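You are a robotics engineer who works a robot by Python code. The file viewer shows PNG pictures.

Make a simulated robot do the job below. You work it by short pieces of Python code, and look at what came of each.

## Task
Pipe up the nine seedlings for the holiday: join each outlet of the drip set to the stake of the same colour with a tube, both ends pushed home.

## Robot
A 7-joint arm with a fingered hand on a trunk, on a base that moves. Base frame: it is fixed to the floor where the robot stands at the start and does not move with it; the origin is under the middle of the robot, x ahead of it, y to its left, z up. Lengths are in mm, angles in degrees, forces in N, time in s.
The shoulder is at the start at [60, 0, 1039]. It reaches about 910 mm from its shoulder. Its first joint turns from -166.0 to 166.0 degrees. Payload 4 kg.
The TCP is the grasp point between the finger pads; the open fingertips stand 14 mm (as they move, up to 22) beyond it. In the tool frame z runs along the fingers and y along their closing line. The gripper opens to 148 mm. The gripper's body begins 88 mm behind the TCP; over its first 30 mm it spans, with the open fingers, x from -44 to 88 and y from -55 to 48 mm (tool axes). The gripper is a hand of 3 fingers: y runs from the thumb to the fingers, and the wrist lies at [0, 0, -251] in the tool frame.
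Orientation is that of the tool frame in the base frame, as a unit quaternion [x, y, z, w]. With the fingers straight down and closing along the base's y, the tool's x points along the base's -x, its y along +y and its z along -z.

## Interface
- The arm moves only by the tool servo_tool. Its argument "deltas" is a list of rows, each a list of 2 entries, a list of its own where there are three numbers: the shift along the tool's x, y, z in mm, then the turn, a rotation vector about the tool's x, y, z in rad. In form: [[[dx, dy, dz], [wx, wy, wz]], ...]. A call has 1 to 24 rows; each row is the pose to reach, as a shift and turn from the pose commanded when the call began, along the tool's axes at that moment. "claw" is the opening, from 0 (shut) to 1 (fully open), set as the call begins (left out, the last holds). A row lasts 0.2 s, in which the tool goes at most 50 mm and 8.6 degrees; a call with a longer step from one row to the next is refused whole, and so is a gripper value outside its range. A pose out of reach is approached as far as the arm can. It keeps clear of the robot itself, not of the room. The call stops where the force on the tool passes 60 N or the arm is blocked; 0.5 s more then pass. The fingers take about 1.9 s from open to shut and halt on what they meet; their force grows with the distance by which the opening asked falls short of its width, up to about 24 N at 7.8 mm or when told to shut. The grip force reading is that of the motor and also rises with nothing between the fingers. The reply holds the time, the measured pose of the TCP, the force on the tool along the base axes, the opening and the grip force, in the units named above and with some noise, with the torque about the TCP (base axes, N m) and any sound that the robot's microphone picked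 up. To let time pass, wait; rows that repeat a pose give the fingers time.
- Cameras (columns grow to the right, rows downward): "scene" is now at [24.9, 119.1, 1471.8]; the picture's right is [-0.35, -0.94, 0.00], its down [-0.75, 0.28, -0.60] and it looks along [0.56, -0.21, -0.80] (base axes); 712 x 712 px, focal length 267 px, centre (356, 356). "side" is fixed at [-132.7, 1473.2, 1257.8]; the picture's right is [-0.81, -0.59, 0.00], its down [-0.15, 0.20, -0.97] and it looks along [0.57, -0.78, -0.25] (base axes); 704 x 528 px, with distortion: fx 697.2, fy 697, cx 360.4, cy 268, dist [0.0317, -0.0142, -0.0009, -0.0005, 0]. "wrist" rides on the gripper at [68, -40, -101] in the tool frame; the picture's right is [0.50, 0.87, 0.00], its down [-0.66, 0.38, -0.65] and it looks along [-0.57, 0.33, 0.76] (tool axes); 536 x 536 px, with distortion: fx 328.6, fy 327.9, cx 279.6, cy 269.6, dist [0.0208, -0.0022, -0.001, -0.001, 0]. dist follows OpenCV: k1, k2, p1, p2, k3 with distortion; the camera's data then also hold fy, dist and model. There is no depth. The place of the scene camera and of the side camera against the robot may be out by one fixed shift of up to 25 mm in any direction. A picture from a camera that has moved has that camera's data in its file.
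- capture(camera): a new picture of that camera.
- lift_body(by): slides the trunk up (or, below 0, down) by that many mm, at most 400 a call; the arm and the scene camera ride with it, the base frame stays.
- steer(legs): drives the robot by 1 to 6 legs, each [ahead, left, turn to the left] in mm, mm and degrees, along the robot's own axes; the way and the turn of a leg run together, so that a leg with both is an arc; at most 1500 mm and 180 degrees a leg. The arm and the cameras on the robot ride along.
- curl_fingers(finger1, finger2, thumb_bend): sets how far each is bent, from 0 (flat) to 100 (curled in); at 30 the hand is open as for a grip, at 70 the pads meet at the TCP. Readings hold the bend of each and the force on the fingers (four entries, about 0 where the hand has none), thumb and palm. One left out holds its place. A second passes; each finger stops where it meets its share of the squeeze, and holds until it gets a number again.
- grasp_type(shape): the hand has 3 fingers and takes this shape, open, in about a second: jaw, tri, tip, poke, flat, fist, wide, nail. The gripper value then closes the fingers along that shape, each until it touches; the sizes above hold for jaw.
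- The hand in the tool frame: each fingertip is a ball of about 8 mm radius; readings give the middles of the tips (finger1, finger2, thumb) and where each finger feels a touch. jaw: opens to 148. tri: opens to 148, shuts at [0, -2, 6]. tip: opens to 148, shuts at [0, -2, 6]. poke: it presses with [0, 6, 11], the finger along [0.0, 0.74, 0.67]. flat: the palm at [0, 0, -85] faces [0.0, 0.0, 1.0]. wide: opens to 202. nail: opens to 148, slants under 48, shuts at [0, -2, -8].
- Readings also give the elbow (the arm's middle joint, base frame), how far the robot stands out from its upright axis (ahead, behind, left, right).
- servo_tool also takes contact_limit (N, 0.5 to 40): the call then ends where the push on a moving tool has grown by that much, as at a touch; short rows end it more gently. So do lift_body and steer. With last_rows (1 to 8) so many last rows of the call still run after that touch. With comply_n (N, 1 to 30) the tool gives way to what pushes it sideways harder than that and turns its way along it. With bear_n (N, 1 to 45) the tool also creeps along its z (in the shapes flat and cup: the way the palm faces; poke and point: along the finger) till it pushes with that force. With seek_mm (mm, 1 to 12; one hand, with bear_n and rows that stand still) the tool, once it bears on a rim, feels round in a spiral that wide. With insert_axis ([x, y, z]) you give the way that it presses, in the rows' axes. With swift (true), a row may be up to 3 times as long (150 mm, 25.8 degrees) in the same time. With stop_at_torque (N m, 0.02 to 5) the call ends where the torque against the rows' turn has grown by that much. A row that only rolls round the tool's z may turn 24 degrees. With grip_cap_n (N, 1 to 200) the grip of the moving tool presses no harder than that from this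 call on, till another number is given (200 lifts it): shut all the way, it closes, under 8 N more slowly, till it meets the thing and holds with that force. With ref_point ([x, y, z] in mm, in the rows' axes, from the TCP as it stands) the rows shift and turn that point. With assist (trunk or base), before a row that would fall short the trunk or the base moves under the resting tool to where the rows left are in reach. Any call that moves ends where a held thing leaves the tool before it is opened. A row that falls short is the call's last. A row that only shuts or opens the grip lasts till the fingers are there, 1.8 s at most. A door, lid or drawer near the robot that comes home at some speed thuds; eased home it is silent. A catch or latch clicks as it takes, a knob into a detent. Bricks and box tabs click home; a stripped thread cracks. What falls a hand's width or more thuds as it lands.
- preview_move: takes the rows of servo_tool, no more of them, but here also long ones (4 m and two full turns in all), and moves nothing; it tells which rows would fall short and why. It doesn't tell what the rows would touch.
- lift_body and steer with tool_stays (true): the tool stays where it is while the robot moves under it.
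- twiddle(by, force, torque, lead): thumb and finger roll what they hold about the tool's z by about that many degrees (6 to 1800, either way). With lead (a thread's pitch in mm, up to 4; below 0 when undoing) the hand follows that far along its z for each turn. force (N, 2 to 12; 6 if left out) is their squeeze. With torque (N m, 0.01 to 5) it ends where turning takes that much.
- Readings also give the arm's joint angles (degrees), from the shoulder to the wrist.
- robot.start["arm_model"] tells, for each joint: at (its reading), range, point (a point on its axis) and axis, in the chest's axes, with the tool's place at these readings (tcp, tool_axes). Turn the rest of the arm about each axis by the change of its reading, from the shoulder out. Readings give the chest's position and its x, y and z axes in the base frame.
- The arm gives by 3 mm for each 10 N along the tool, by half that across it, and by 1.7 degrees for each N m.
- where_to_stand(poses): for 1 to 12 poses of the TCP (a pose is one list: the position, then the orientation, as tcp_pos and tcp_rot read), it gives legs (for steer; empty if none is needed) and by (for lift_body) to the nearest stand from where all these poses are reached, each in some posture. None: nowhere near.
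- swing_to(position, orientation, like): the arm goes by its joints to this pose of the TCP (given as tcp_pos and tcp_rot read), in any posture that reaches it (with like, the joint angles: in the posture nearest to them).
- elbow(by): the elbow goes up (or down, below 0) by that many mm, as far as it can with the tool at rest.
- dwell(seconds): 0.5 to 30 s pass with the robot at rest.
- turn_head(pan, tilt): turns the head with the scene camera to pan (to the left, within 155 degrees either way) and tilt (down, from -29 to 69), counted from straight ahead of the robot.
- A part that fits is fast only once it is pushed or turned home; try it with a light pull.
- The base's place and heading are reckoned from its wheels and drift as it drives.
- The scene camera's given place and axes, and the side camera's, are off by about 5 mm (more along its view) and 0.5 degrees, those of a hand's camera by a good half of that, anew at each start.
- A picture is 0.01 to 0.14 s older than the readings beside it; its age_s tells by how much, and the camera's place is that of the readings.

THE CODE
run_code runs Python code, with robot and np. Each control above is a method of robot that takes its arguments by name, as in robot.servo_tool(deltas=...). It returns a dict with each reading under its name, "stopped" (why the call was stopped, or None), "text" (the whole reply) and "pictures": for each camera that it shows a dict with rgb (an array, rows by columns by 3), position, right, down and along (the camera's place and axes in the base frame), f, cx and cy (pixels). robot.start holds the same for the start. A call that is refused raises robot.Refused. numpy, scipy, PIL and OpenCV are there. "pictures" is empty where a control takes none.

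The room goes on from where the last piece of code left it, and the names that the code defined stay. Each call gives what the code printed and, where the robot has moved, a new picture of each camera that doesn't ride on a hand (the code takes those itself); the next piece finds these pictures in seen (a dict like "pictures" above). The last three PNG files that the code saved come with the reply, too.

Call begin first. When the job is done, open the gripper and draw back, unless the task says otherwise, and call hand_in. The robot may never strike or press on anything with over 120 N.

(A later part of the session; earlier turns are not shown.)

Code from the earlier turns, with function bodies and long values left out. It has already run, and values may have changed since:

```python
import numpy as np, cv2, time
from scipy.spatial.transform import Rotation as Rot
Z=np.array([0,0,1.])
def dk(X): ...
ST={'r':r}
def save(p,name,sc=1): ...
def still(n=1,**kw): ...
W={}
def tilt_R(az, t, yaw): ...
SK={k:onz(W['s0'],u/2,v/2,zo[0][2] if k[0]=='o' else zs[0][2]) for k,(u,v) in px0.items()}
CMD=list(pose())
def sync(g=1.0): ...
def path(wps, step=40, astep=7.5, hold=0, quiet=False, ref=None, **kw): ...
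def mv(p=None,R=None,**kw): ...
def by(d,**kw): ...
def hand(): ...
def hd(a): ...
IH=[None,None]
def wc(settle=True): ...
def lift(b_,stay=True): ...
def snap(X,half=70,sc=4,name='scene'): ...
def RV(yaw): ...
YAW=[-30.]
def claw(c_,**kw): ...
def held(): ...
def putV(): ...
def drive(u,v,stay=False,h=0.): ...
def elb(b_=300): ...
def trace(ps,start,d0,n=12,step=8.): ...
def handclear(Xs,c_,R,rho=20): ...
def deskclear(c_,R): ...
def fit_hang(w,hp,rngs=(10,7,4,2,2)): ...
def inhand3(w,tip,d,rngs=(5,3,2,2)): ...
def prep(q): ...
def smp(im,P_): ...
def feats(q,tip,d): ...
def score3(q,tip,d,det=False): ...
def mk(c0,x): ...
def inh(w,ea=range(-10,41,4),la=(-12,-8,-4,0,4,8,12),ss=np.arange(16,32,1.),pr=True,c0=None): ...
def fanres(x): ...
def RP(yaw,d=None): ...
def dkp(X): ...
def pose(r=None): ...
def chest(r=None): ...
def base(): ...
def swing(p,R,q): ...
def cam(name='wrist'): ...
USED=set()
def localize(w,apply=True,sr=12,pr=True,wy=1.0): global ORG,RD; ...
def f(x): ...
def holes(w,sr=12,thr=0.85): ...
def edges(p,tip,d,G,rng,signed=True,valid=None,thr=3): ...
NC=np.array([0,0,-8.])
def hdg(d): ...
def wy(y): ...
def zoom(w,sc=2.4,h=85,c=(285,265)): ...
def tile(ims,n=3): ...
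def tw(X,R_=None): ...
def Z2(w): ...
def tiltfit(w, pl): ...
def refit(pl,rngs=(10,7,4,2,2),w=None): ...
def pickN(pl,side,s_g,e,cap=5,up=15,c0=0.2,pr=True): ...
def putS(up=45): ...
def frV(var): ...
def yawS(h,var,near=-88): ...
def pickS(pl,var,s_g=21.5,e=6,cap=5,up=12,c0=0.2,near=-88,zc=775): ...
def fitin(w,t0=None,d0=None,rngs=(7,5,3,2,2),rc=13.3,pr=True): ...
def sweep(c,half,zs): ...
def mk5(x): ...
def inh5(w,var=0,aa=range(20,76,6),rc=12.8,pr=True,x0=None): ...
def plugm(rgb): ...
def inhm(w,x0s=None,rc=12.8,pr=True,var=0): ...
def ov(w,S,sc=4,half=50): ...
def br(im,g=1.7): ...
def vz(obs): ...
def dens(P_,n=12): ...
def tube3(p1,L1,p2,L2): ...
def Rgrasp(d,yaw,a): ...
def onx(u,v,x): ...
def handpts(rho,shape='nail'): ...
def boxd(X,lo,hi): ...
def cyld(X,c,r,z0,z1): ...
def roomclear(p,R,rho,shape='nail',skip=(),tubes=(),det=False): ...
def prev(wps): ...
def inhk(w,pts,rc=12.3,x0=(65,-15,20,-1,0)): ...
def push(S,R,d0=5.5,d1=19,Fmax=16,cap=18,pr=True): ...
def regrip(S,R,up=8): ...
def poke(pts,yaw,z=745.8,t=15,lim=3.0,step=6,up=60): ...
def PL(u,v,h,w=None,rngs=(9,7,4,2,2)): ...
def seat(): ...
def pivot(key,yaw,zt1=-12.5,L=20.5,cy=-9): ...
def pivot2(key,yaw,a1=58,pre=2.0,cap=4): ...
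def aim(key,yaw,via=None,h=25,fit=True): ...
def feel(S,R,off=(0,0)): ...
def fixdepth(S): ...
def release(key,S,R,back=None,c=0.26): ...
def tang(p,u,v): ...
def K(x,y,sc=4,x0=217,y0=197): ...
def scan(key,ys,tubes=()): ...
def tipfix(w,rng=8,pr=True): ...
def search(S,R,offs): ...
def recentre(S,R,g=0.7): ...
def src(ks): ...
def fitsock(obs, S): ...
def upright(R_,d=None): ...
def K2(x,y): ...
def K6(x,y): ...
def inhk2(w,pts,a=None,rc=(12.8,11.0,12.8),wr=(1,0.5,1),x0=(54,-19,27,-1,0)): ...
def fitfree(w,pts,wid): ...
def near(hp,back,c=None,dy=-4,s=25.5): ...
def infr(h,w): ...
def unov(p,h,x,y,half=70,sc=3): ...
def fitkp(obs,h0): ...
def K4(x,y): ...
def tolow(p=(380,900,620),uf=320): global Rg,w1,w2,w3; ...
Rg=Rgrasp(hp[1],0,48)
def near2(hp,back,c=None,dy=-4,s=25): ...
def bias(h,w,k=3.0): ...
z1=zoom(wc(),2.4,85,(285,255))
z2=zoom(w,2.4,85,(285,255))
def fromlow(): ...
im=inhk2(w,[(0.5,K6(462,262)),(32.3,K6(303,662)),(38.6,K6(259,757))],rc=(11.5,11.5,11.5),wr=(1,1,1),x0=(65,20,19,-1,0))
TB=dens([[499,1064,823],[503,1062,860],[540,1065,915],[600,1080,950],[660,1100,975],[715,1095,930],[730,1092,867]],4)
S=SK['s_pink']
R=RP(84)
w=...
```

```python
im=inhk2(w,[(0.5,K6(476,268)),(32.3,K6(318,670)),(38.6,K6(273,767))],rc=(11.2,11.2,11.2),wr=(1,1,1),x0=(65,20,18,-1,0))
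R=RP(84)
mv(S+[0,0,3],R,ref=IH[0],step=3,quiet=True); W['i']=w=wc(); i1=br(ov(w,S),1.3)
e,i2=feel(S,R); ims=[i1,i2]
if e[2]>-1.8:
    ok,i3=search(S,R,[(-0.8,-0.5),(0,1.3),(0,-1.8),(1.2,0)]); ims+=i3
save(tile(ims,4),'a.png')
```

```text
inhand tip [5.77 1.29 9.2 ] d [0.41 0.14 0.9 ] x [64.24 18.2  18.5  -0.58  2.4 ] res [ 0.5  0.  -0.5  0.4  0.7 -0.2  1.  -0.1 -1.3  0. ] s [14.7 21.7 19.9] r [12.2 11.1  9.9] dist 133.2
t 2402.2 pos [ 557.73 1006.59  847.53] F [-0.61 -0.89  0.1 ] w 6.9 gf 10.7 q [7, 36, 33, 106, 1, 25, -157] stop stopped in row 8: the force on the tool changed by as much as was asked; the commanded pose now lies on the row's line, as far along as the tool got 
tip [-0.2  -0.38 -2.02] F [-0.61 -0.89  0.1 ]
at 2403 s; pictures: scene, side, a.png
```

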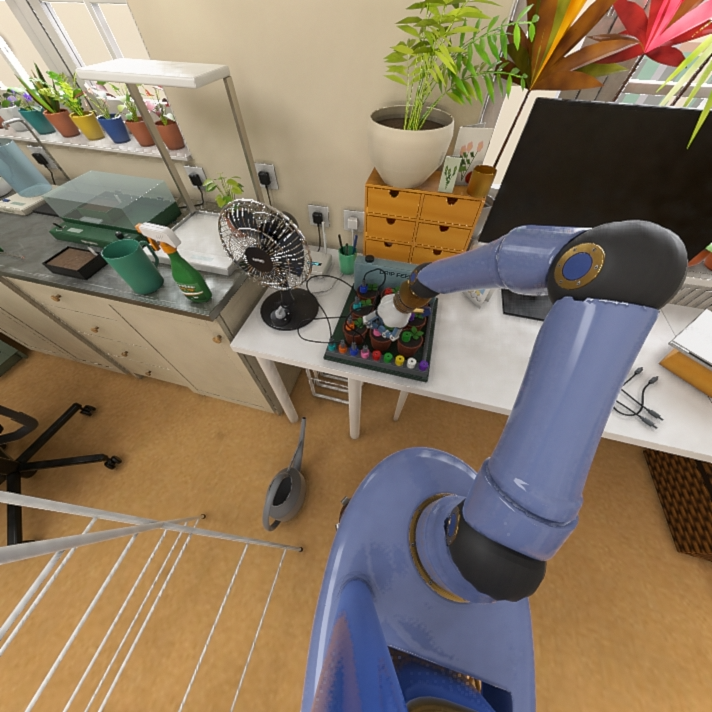

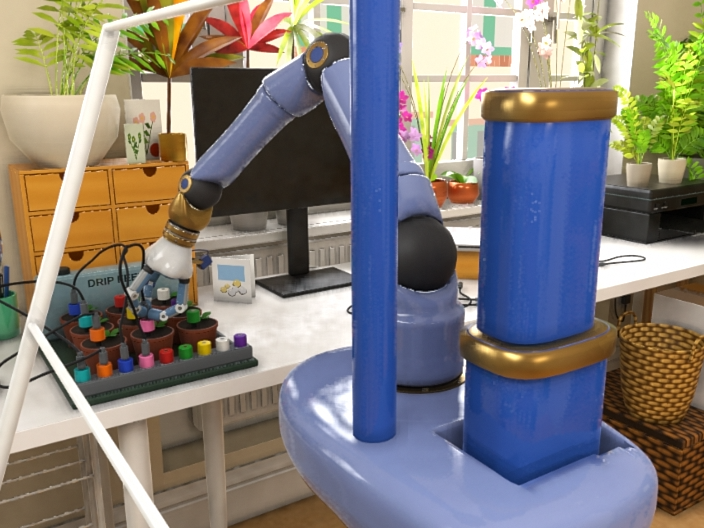

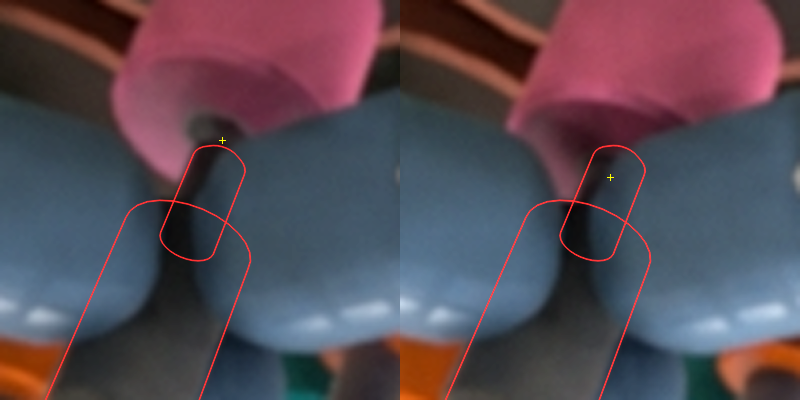

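```python
recentre(S,R); ok=push(S,R,d0=4,d1=11.5,Fmax=8,cap=13); w=wc(); save(br(zoom(w,6,68,(285,255)),1.5),'a.png')
```

```text
NO SNAP [(4.0, -2.2, 3.3), (5.5, -2.7, 4.8), (7.0, -3.2, 6.6), (8.5, -4.7, 8.6)] F [-0.16 -2.01  8.6 ]
  tips [[7.4, 5.3, -11.3], [-10.7, 6.2, -8.1], [0.7, -10.8, -8.8]] ff [15.4, 11.0, 0.0, 0.0, 13.3, 0.0] gf 12.9 touch [[2.6, 3.8, -4.6], [-6.8, 4.0, -6.0], [-0.6, -7.6, -5.0]] F [-0.16 -2.01  8.6 ]
at 2407 s; pictures: scene, side, a.png
```

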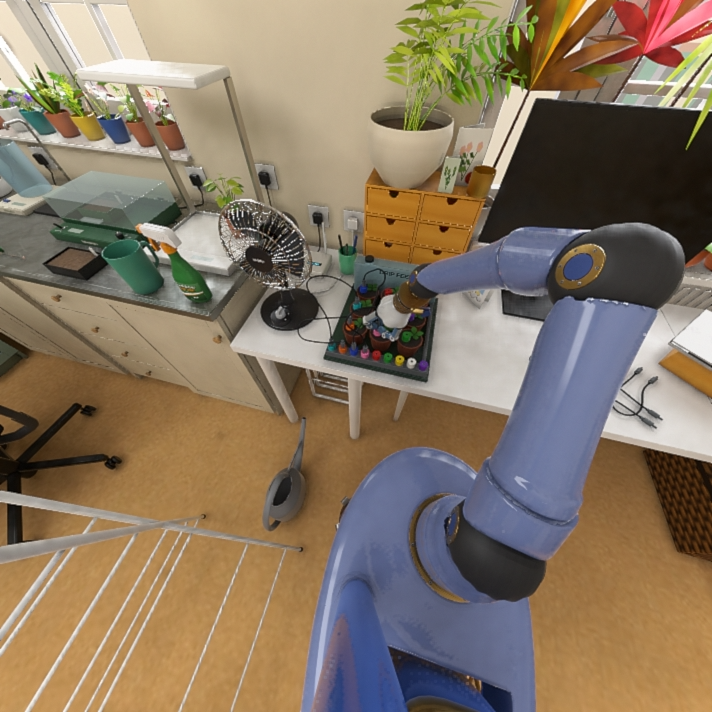

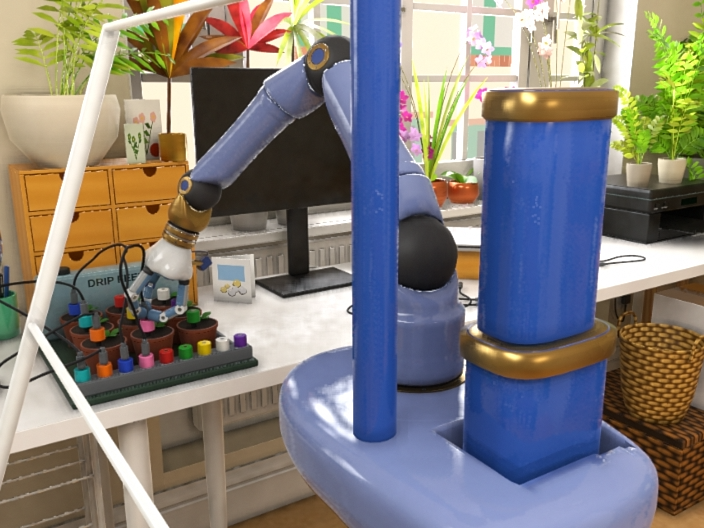

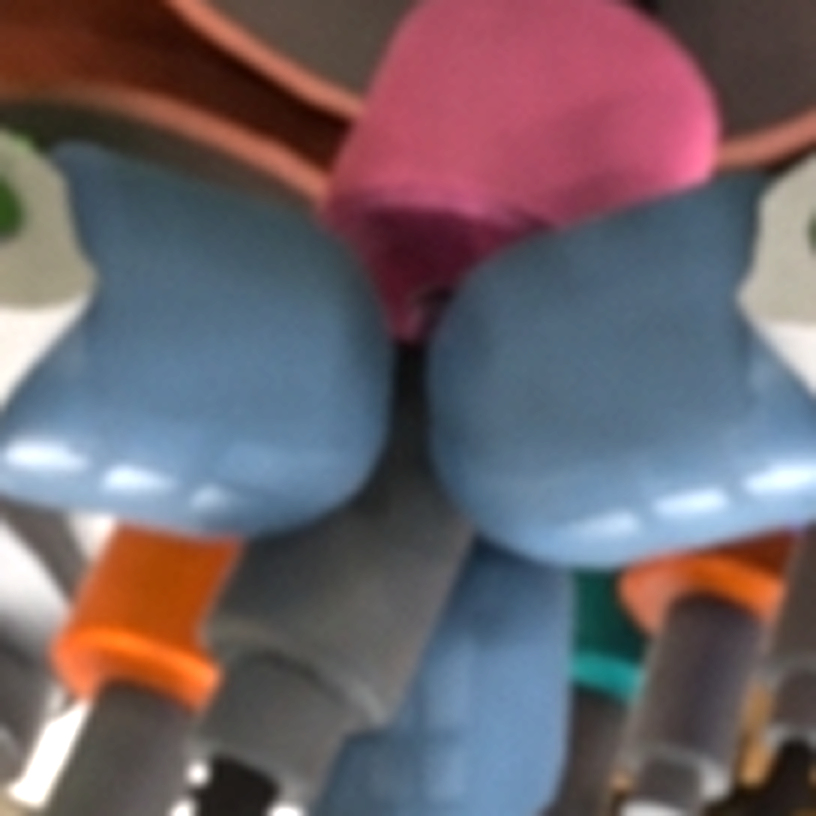

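```python
r=mv(S+[0,0,-10.5],R,ref=IH[0],step=1.5,hold=1,quiet=True); print((tw(IH[0])-S),dk(r['contact_force']))
r=mv(S+[0,0,-5.5],R,ref=IH[0],step=2,hold=1,quiet=True); print((tw(IH[0])-S),dk(r['contact_force']))
claw(0.13); w=wc(); hand(); save(br(zoom(w,6,68,(285,255)),1.5),'a.png')
```

```text
[ 0.87  0.33 -5.32] [-0.4  -1.67 10.  ]
[ 0.85 -0.04 -4.91] [ 0.06 -0.95  0.5 ]
  tips [[15.3, 9.2, -8.1], [-15.9, 9.0, -8.0], [-0.4, -17.8, -7.5]] ff [1.2, 0.1, 0.0, 0.1, 0.1, 0.0] gf 0.1 touch [[12.4, 3.6, -1.9], None, None] F [ 0.78 -0.87  0.8 ]
at 2410 s; pictures: scene, side, a.png
```

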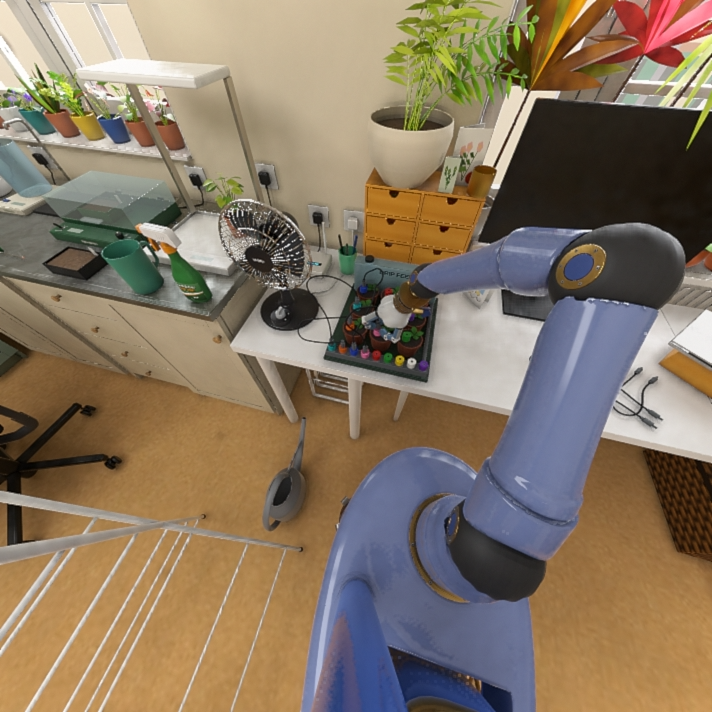

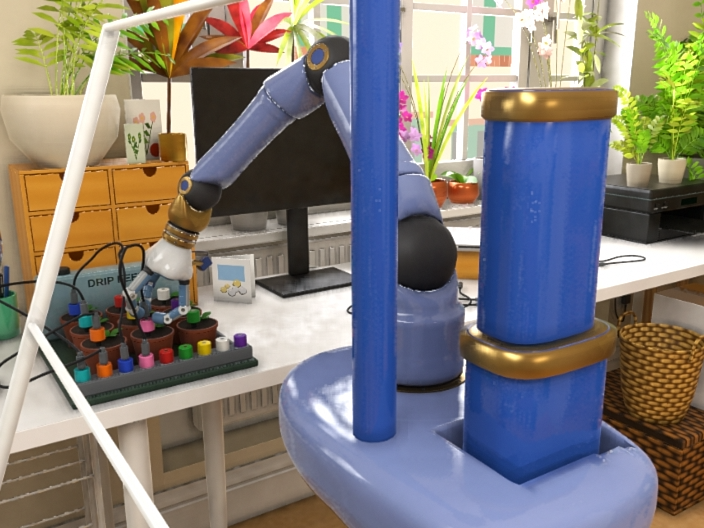

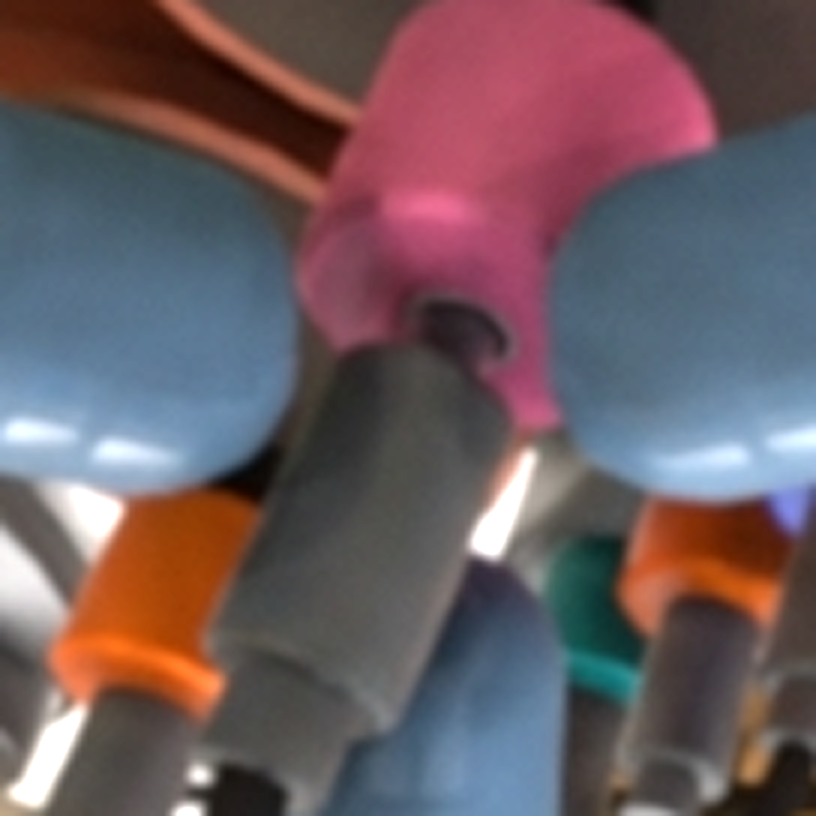

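```python
pl=fitsock([(w,[(10.8,K6(425,405)),(32.3,K6(295,688)),(38.6,K6(253,785))])],S)
def regrasp(S,R,dep,lean=(0,0),s=26.0):
    G=S+[lean[0],lean[1],s-dep]
    mv(G,R,ref=NC+[-0.5,-0.5,-0.5],step=3,quiet=True); z0=zoom(wc(),2.4,85,(285,255))
    still(7,claw=0,grip_cap_n=5); still(3,claw=0,grip_cap_n=12); hand(); w=wc()
    p_,R_=w['tcp']; IH[0]=R_.T@(S-[0,0,dep]-p_); IH[1]=R_.T@-Z
    return [z0,zoom(w,2.4,85,(285,255))]
ims=regrasp(S,R,5.0); ok=push(S,R,d0=6.5,d1=21,Fmax=16,cap=18); ims.append(zoom(wc(),2.4,85,(285,255))); save(br(tile(ims,3),1.3),'a.png')
```

```text
depth 5.1 lean u,v [1.8 3.7] off [-0.  -0.1] res [-0.  -0.   0.   0.4  0.  -0.4 -0.  -0.1  0.1  0.1]
  tips [[12.7, 8.3, -7.7], [-10.6, 7.4, -8.9], [-0.3, -12.0, -9.6]] ff [11.8, 9.2, 0.0, 0.1, 8.8, 0.1] gf 12.8 touch [[9.8, 4.4, -0.6], [-7.5, 3.6, -10.0], [-0.6, -6.7, -10.1]] F [-2.79 -3.5  -0.6 ]
NO SNAP [(6.5, -6.6, 1.7), (8.0, -7.0, 4.6), (9.5, -6.8, 6.4), (11.0, -7.1, 9.0), (12.5, -7.4, 11.8), (14.0, -7.5, 15.4), (15.5, -7.7, 17.0)] F [-0.29 -3.57 17.  ]
  tips [[12.3, 7.4, -8.8], [-10.6, 6.4, -11.6], [-0.1, -11.0, -9.1]] ff [17.5, 19.0, 0.1, 0.0, 20.4, 0.0] gf 18.2 touch [[7.9, 4.0, -1.0], [-6.2, 4.0, -11.1], [-0.4, -6.1, -9.0]] F [-0.29 -3.57 17.  ]
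at 2420 s; pictures: scene, side, a.png
```

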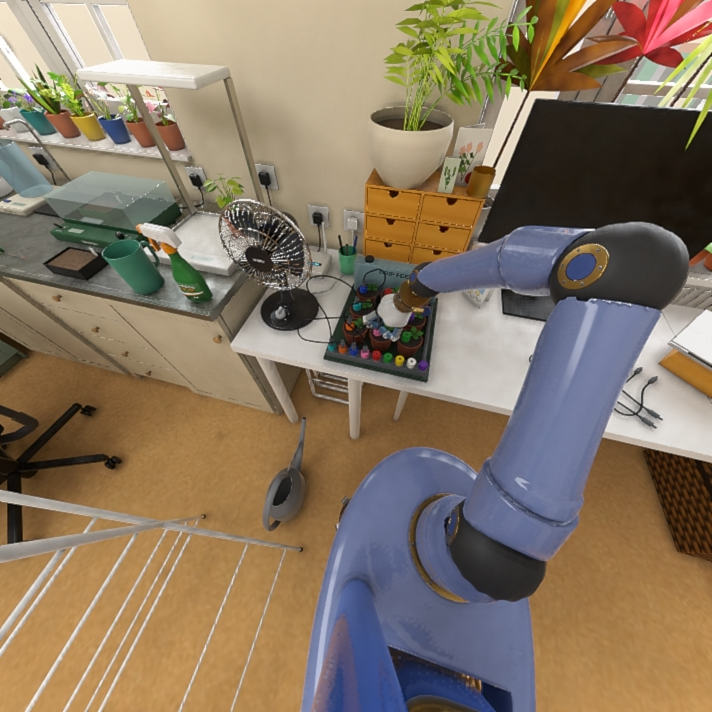

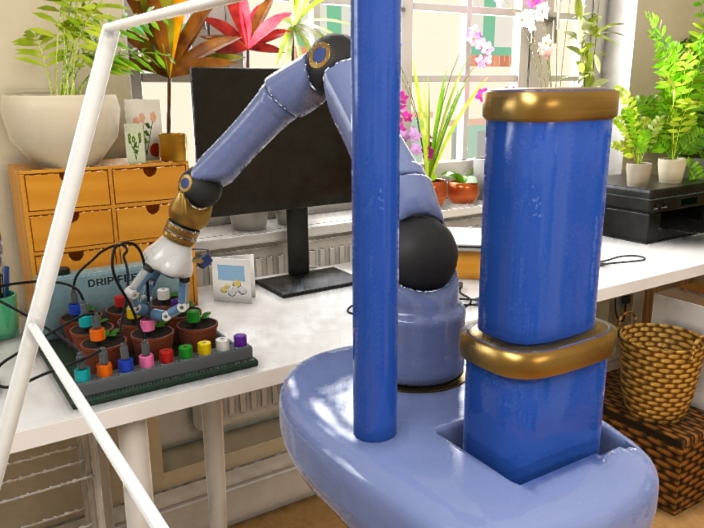

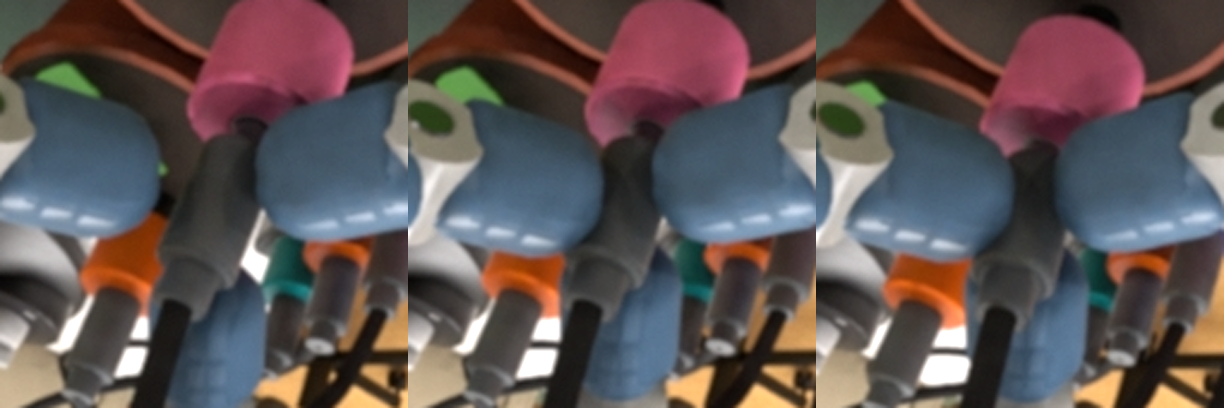

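```python
r=mv(S+[0,0,-7.5],R,ref=IH[0],step=2,hold=1,quiet=True); w=wc(); hand(); save(br(zoom(w,6,68,(285,255)),1.6),'a.png')
```

```text
tips [[13.2, 6.7, -7.8], [-10.1, 6.6, -10.3], [0.3, -11.6, -9.5]] ff [15.1, 15.4, 0.1, 0.0, 17.0, 0.1] gf 18.3 touch [[10.1, 3.6, -1.0], [-6.2, 3.5, -10.9], [0.2, -7.2, -8.9]] F [-0.42 -2.97  2.1 ]
at 2422 s; pictures: scene, side, a.png
```

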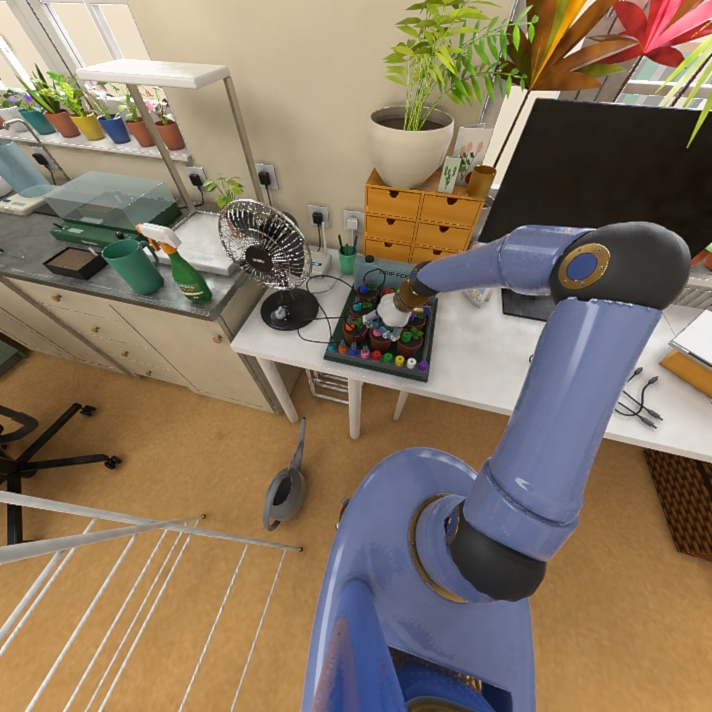

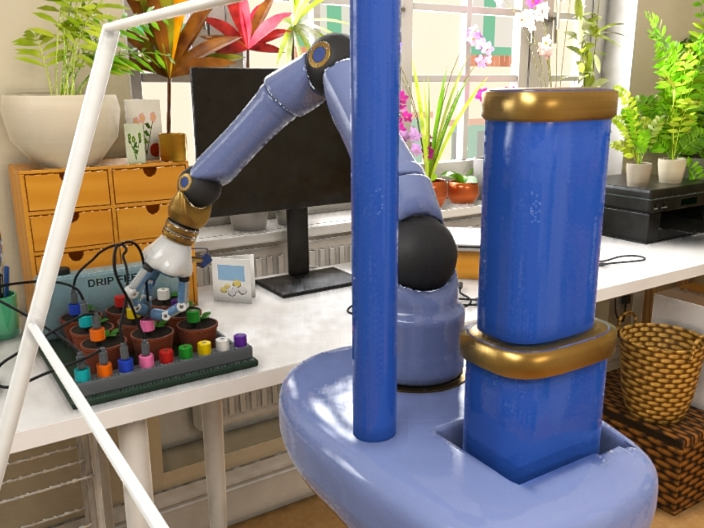

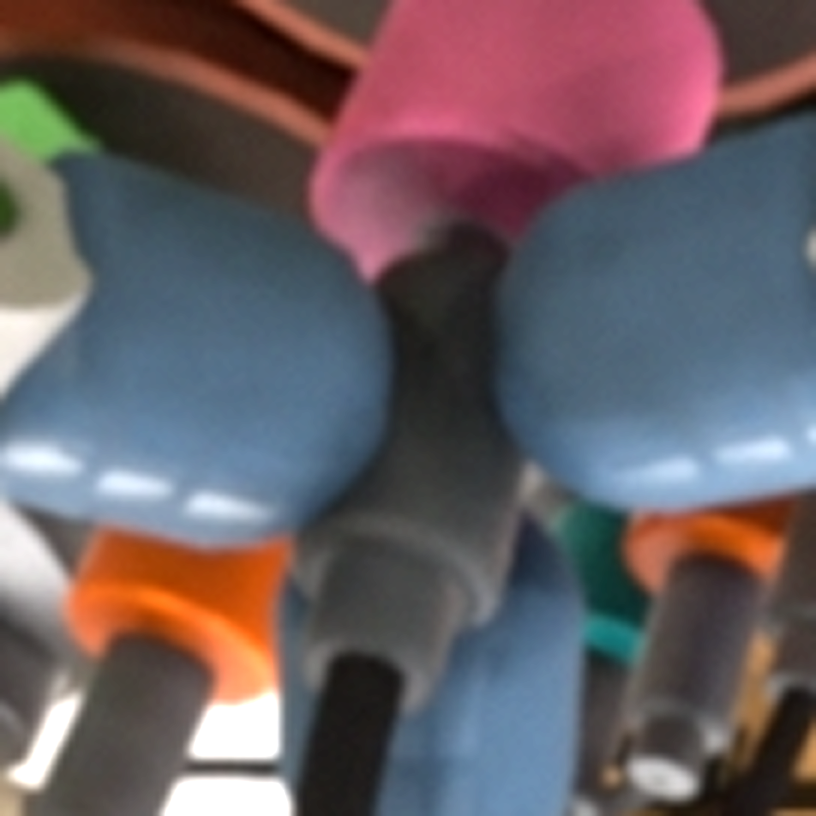

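```python
pts=[(10.8,K6(457,305)),(32.3,K6(393,580)),(38.6,K6(366,678))]
pl=fitsock([(w,pts)],S)
im=inhk2(w,pts,rc=(12,12,12),wr=(1,1,1),x0=(70,0,26,0,0)); p_,R_=w['tcp']; print('tip',tw(IH[0])-S,'dir',R_@IH[1])
save(br(im,1.4),'a.png')
```

```text
depth 6.9 lean u,v [-6.7 -1.7] off [-0.2 -0.1] res [-0.  -0.1 -0.5  0.6  0.4 -0.5 -0.2 -0.1 -0.2 -0.1]
inhand tip [ 9.03  0.24 14.02] d [0.34 0.04 0.94] x [69.98  7.15 24.24 -0.89 -0.73] res [ 0.6 -0.2 -0.2  0.6  0.5 -0.3  1.5  0.3 -1.2  0. ] s [18.8 29.1 25.6] r [13.5 12.3 10.8] dist 135.4
tip [ 1.74 -1.89 -4.56] dir [ 0.1   0.07 -0.99]
at 2422 s; pictures: a.png
```

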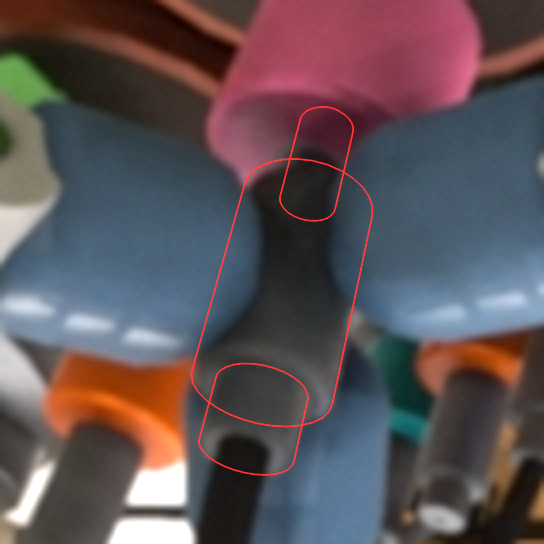

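```python
def straighten(pl,w,S):
    p_,R_=w['tcp']; IH[0]=R_.T@(pl[0]-p_); IH[1]=R_.T@pl[1]; R=upright(R_); dep=(S-pl[0])[2]
    r=mv(S-[0,0,dep],R,ref=IH[0],step=2,astep=3,hold=2,quiet=True); print('F',dk(r['contact_force']),tw(IH[0])-S); return R,dep
R,dep=straighten(pl,w,S); recentre(S,R,0.8)
ok=push(S,R,d0=dep+1.5,d1=22,Fmax=16,cap=18); save(br(zoom(wc(),4,68,(285,255)),1.4),'a.png')
```

```text
F [ 0.76 -0.55  1.4 ] [-0.37  0.25 -6.08]
NO SNAP [(8.384002927770894, -6.7, 4.3), (9.884002927770894, -6.9, 8.9), (11.384002927770894, -7.1, 10.0), (12.884002927770894, -7.4, 11.9), (14.384002927770894, -7.8, 17.6)] F [-0.55 -2.92 17.6 ]
  tips [[12.4, 7.0, -9.2], [-10.1, 6.6, -10.3], [0.1, -12.1, -10.8]] ff [19.4, 18.4, 0.1, 0.1, 20.2, 0.1] gf 18.2 touch [[7.2, 3.8, -1.9], [-6.3, 3.3, -11.0], [0.1, -5.8, -7.1]] F [-0.55 -2.92 17.6 ]
at 2427 s; pictures: scene, side, a.png
```

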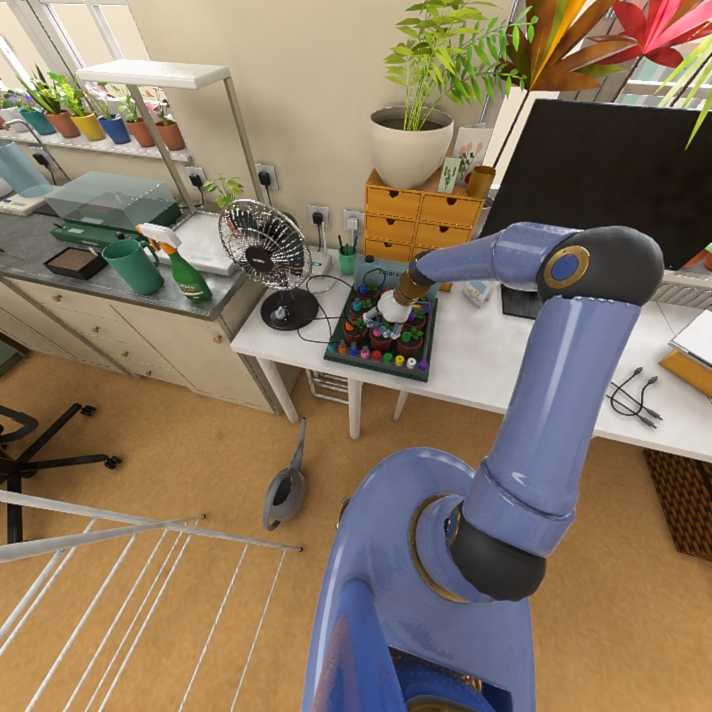

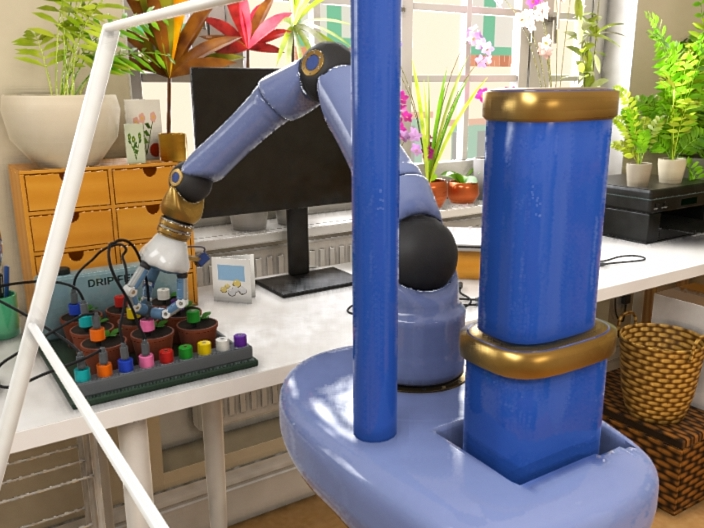

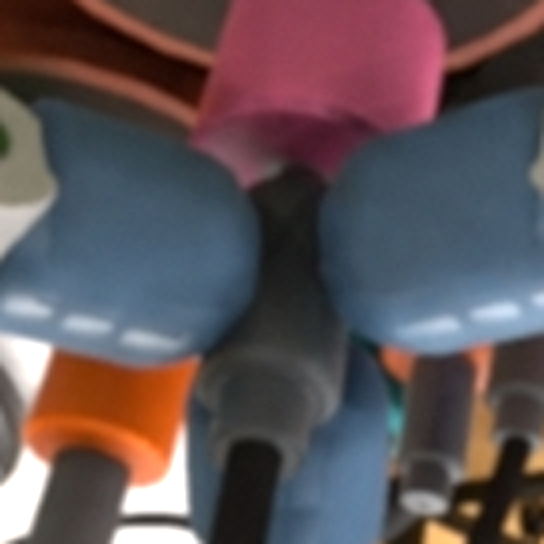

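```python
r=mv(S+[0,0,-8],R,ref=IH[0],step=2,hold=1,quiet=True)
IH[0]=IH[0]-R.T@np.array([0,3.0,0])
r=mv(S+[0,0,-8],R,ref=IH[0],step=1,hold=2,quiet=True); print(dk(r['contact_force']),tw(IH[0])-S); z0=zoom(wc(),4,68,(285,255))
ok=push(S,R,d0=9.5,d1=22,Fmax=16,cap=18); save(br(tile([z0,zoom(wc(),4,68,(285,255))],2),1.4),'a.png')
```

```text
[-0.25 -9.81  3.9 ] [ 0.24 -2.74 -6.86]
NO SNAP [(9.5, -7.1, 7.1)] F [-0.59 -8.43  7.1 ]
  tips [[12.0, 5.2, -8.1], [-10.1, 6.6, -10.3], [-0.4, -11.7, -9.0]] ff [20.9, 15.0, 0.0, 0.0, 18.4, 0.0] gf 17.9 touch [[8.7, 2.9, -0.8], [-5.9, 4.4, -11.0], [1.3, -6.4, -6.6]] F [-0.59 -8.43  7.1 ]
at 2432 s; pictures: scene, side, a.png
```

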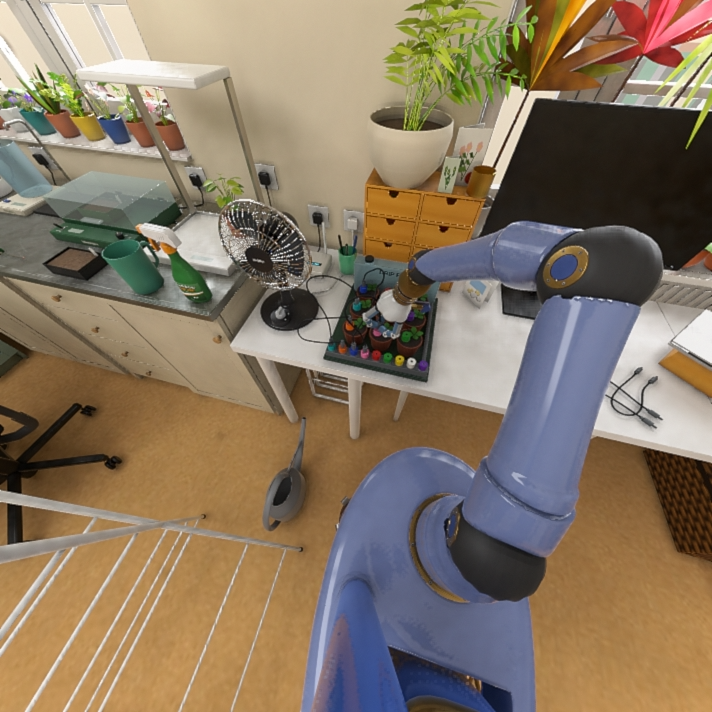

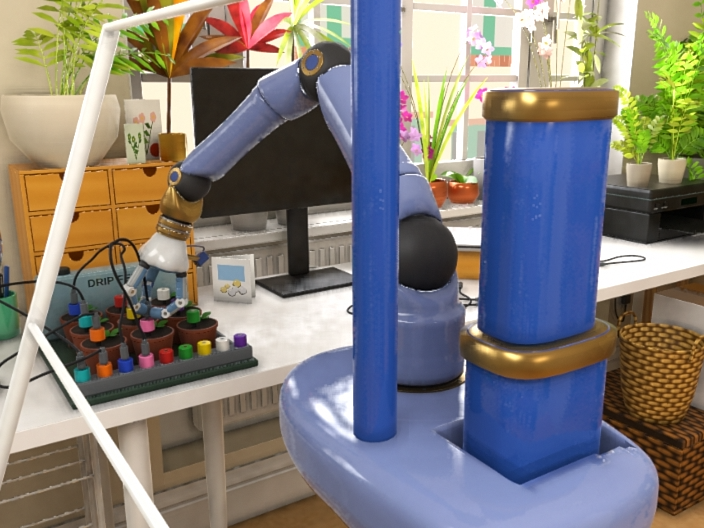

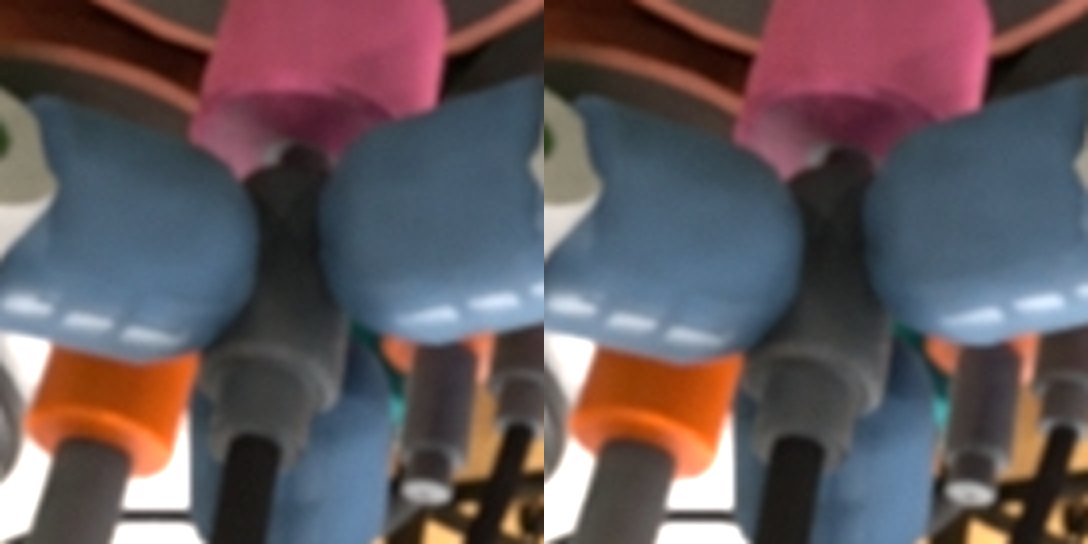

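```python
IH[0]=IH[0]+R.T@np.array([0,3.3,0])
def rock(S,R,tilts,dz=12.0,dep=5.5):
    # tilts: (azimuth of the top's move, degrees); pivot at the nose's seat
    for az,t in tilts:
        Rn=Rot.from_rotvec(np.r_[-np.sin(np.radians(az)),np.cos(np.radians(az)),0]*np.radians(t)).as_matrix()@R
        ref=IH[0]-3*IH[1]
        r=mv(S+[0,0,-dz+3],Rn,ref=ref,step=2,astep=2,hold=2,quiet=True); F=dk(r['contact_force']); e=tw(IH[0])-S
        print((az,t),'tip',e,'F',F,'snap' in r['text'])
        if e[2]<-9 or 'snap' in r['text'] or r['stopped']: return Rn,True,'snap' in r['text']
    return Rn,False,False
r=mv(S+[0,0,-8],R,ref=IH[0],step=1,hold=2,quiet=True); print(dk(r['contact_force']))
Rn,ok,sn=rock(S,R,[(90,0),(90,4),(90,8),(90,12)],dz=13); save(br(zoom(wc(),4,68,(285,255)),1.4),'a.png')
```

```text
[-0.73 -4.61  3.2 ]
(90, 0) tip [ 0.81 -1.34 -7.59] F [-0.12 -3.71 13.2 ] False
(90, 4) tip [ 0.96 -2.5  -8.  ] F [-0.29 -1.95 13.1 ] False
(90, 8) tip [ 0.44 -2.16 -8.32] F [ 0.92 -4.16 10.9 ] False
(90, 12) tip [-0.27 -2.14 -9.56] F [-1.53 -5.04  7.2 ] False
at 2437 s; pictures: scene, side, a.png
```

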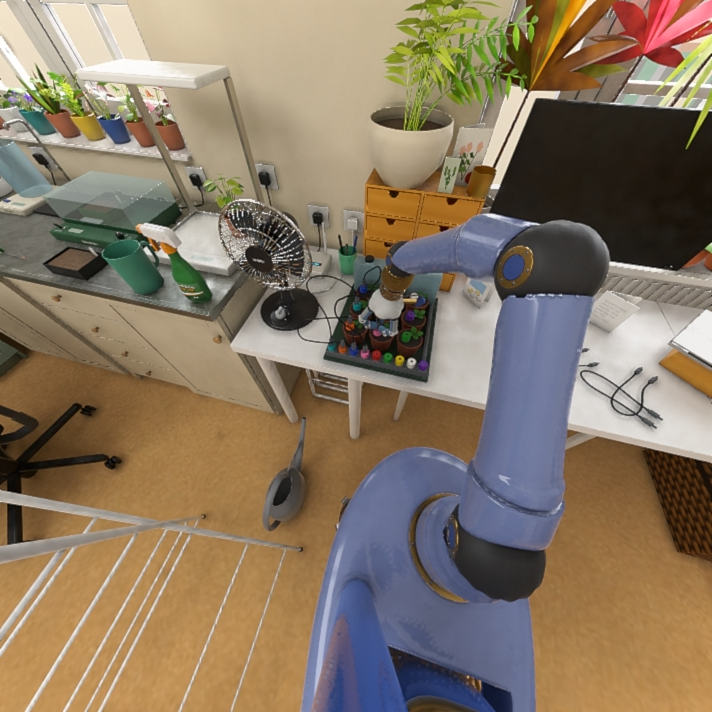

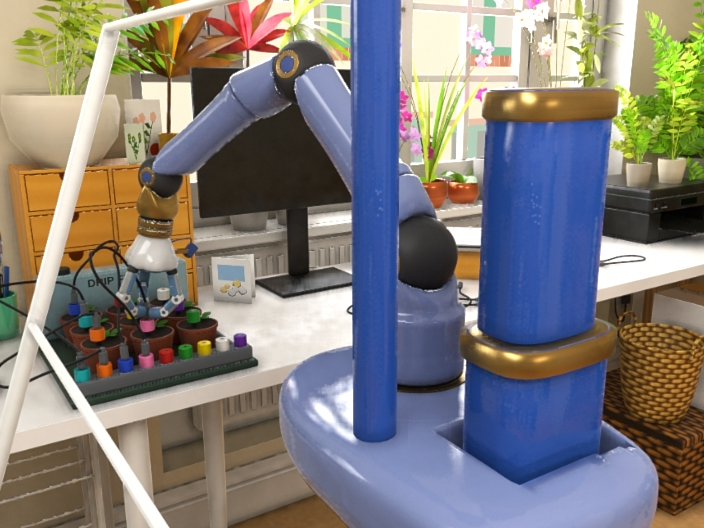

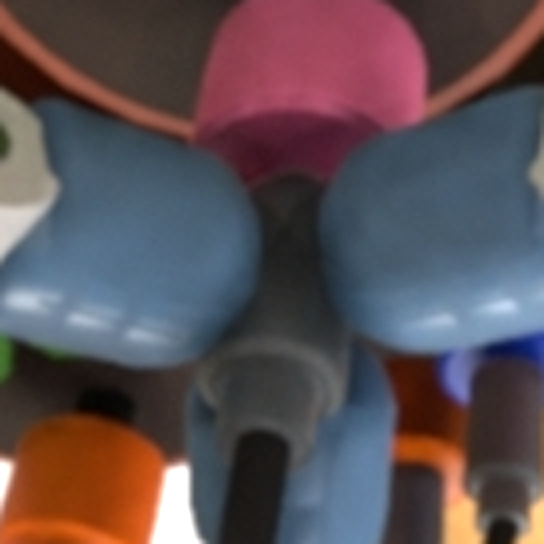

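```python
R=Rn; IH[1]=R.T@-Z; recentre(S,R,0.8); ok=push(S,R,d0=13,d1=23,Fmax=16,cap=18); save(br(zoom(wc(),4,68,(285,255)),1.4),'a.png')
```

```text
['heard: snap']
snap [(13.0, -9.7, 10.3), (14.5, -11.4, 8.3), (16.0, -12.4, 7.7), (17.5, -13.4, 11.0)] F [ 0.51 -2.6  11.  ]
  tips [[11.2, 7.0, -7.9], [-8.9, 6.9, -9.9], [0.5, -12.3, -10.3]] ff [17.3, 16.7, 0.0, 0.1, 18.5, 0.0] gf 18.1 touch [[6.3, 2.8, -2.6], [-4.9, 3.5, -10.3], [0.9, -5.9, -7.4]] F [ 0.51 -2.6  11.  ]
at 2441 s; pictures: scene, side, a.png
```

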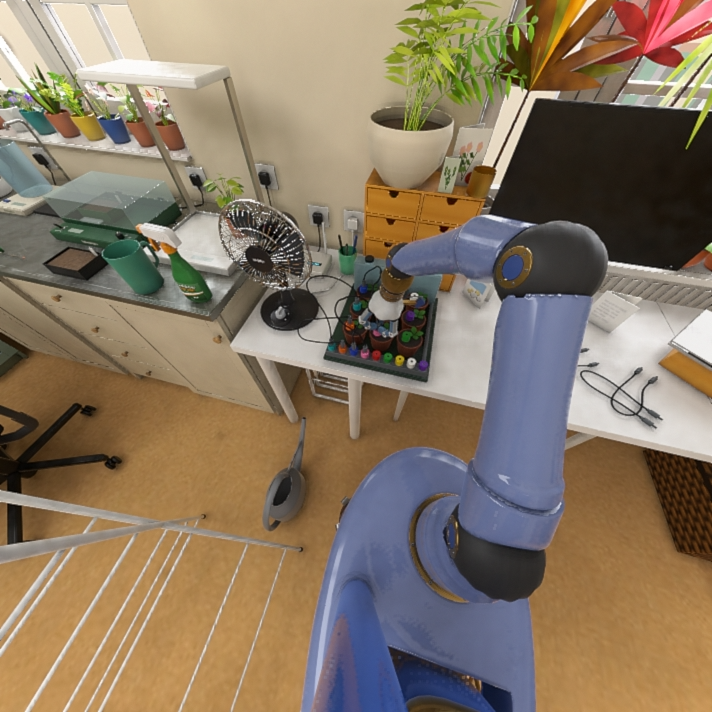

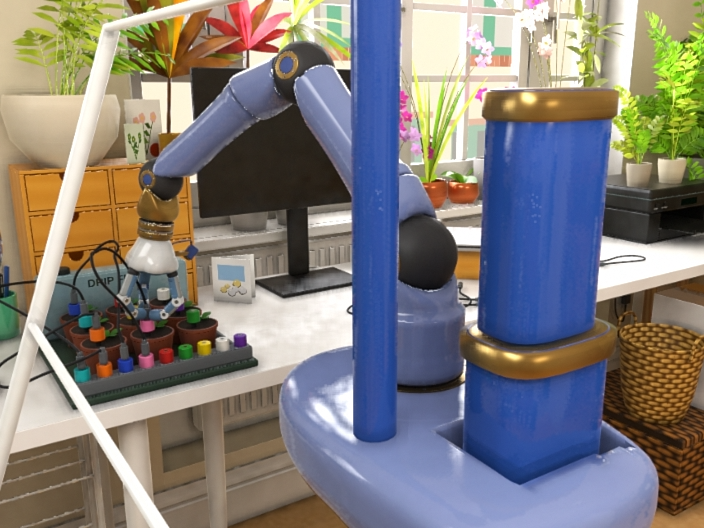

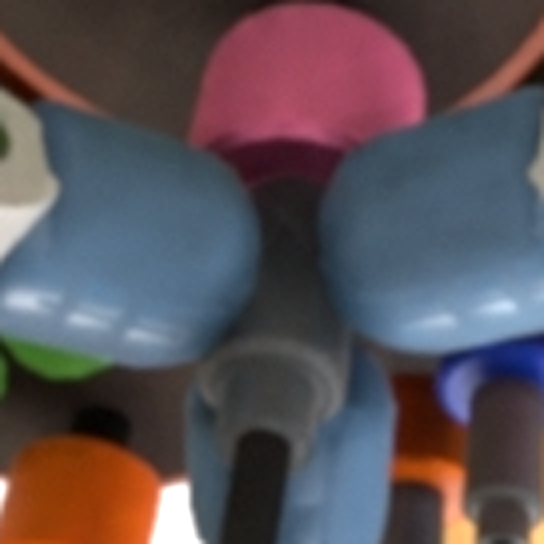

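```python
def unhook(key,S,R,az,c=0.22,d=75,up=22):
    mv(S+[0,0,-12],R,ref=IH[0],step=2,hold=1,quiet=True)
    claw(c,grip_cap_n=200); sync(); USED.add(key)
    r=by([0,0,28],step=7,quiet=True)
    r=by(d*hd(az)+[0,0,up],step=5,contact_limit=3,quiet=True); a1=snap(S+[0,0,60],110,3,'side')
    if not r['stopped']: r=by(40*hd(az)+[0,0,60],step=5,contact_limit=3,quiet=True)
    a2=snap(S+[0,0,60],110,3,'side'); save(tile([a1,a2],2),'a.png'); save(wc(),'b.png',1.3)
unhook('s_pink',S,R,245)
```

```text
at 2452 s; pictures: scene, side, a.png, b.png
```

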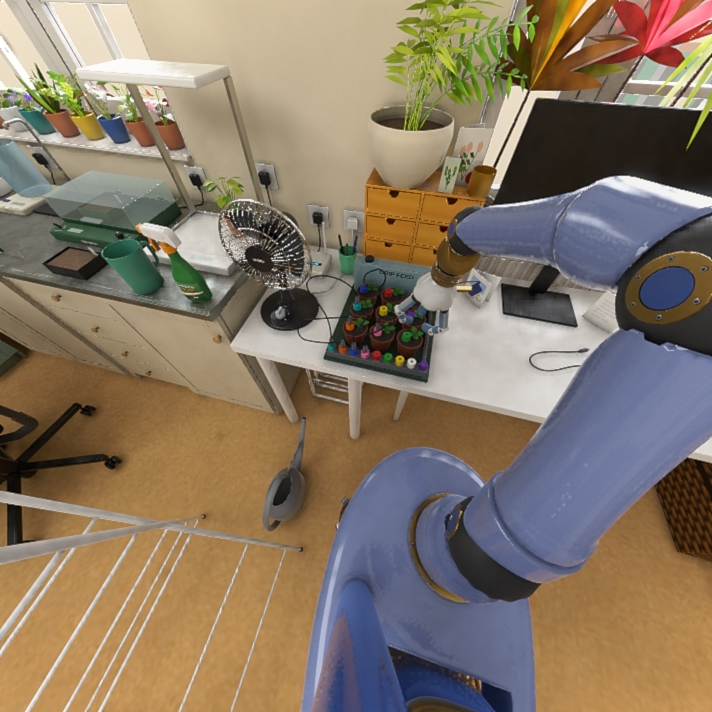

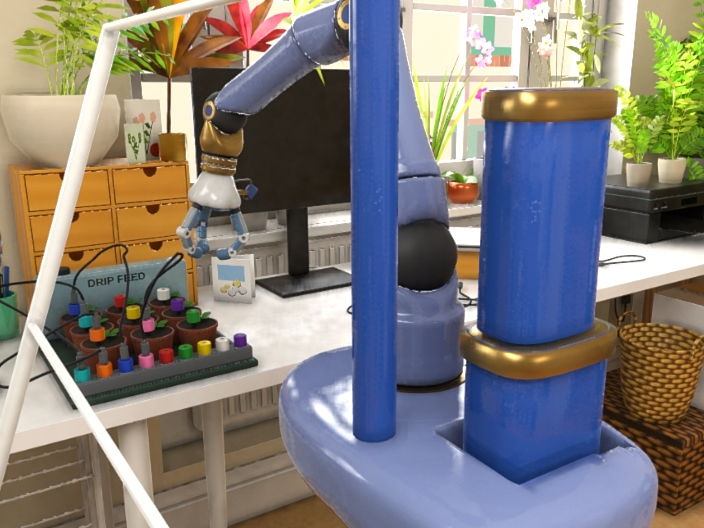

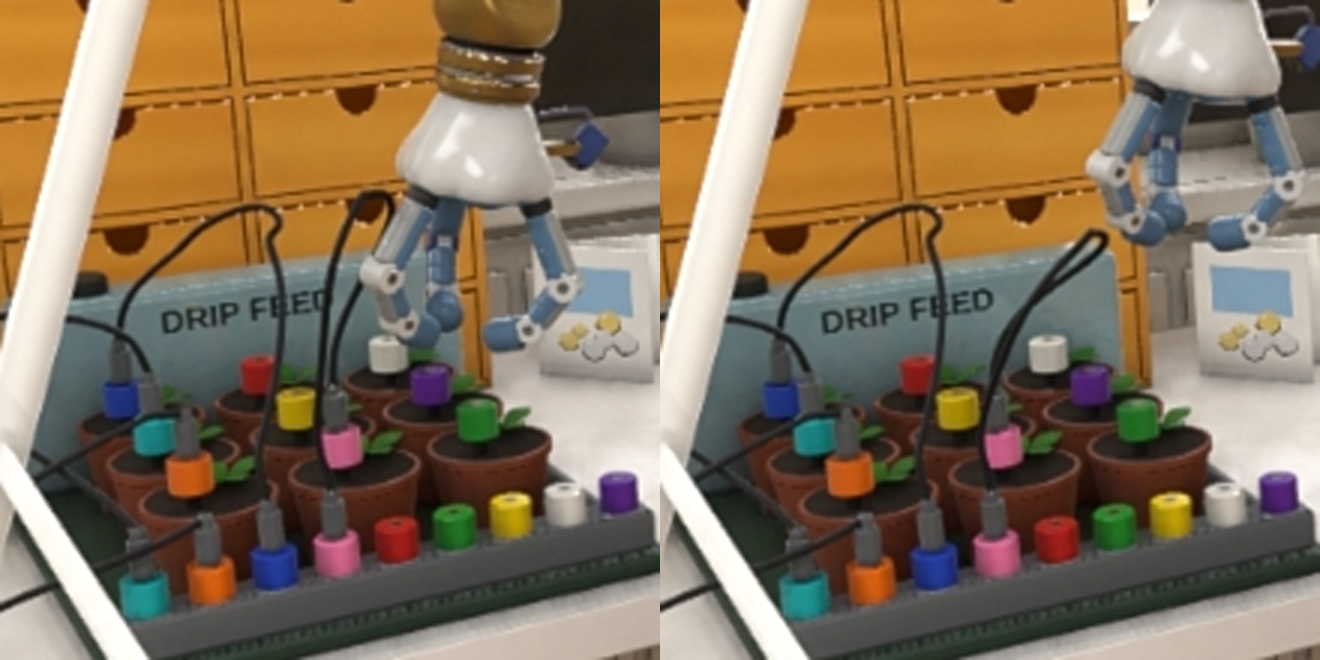

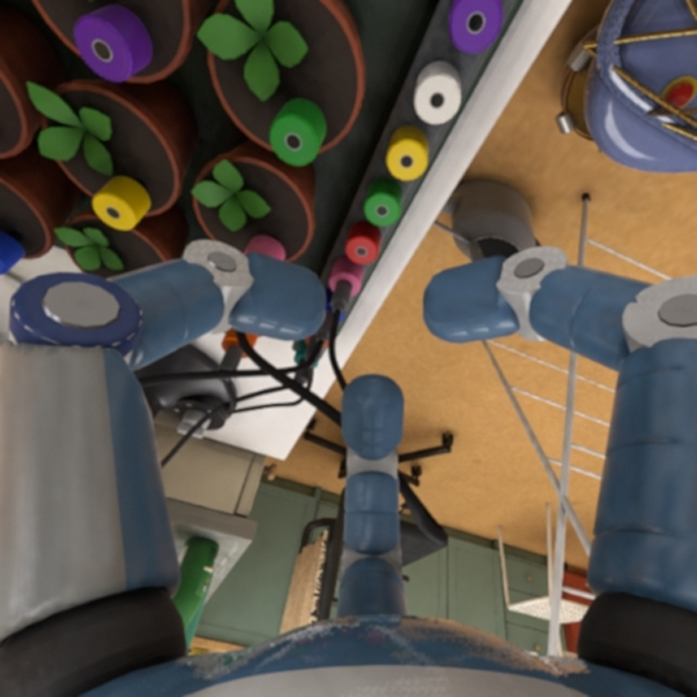

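```python
mv([480,880,960],RV(60),quiet=True); YAW[0]=60; claw(0.9); w1=wc(); localize(w1); w1=wc()
mv([390,900,960],RV(25),quiet=True); YAW[0]=25; w2=wc()
save(w1,'a.png',1.5); save(w2,'b.png',1.5)
```

```text
loc n 7 shift [-0.6   0.75 -0.18  0.05] res 0.23
at 2459 s; pictures: scene, side, a.png, b.png
```

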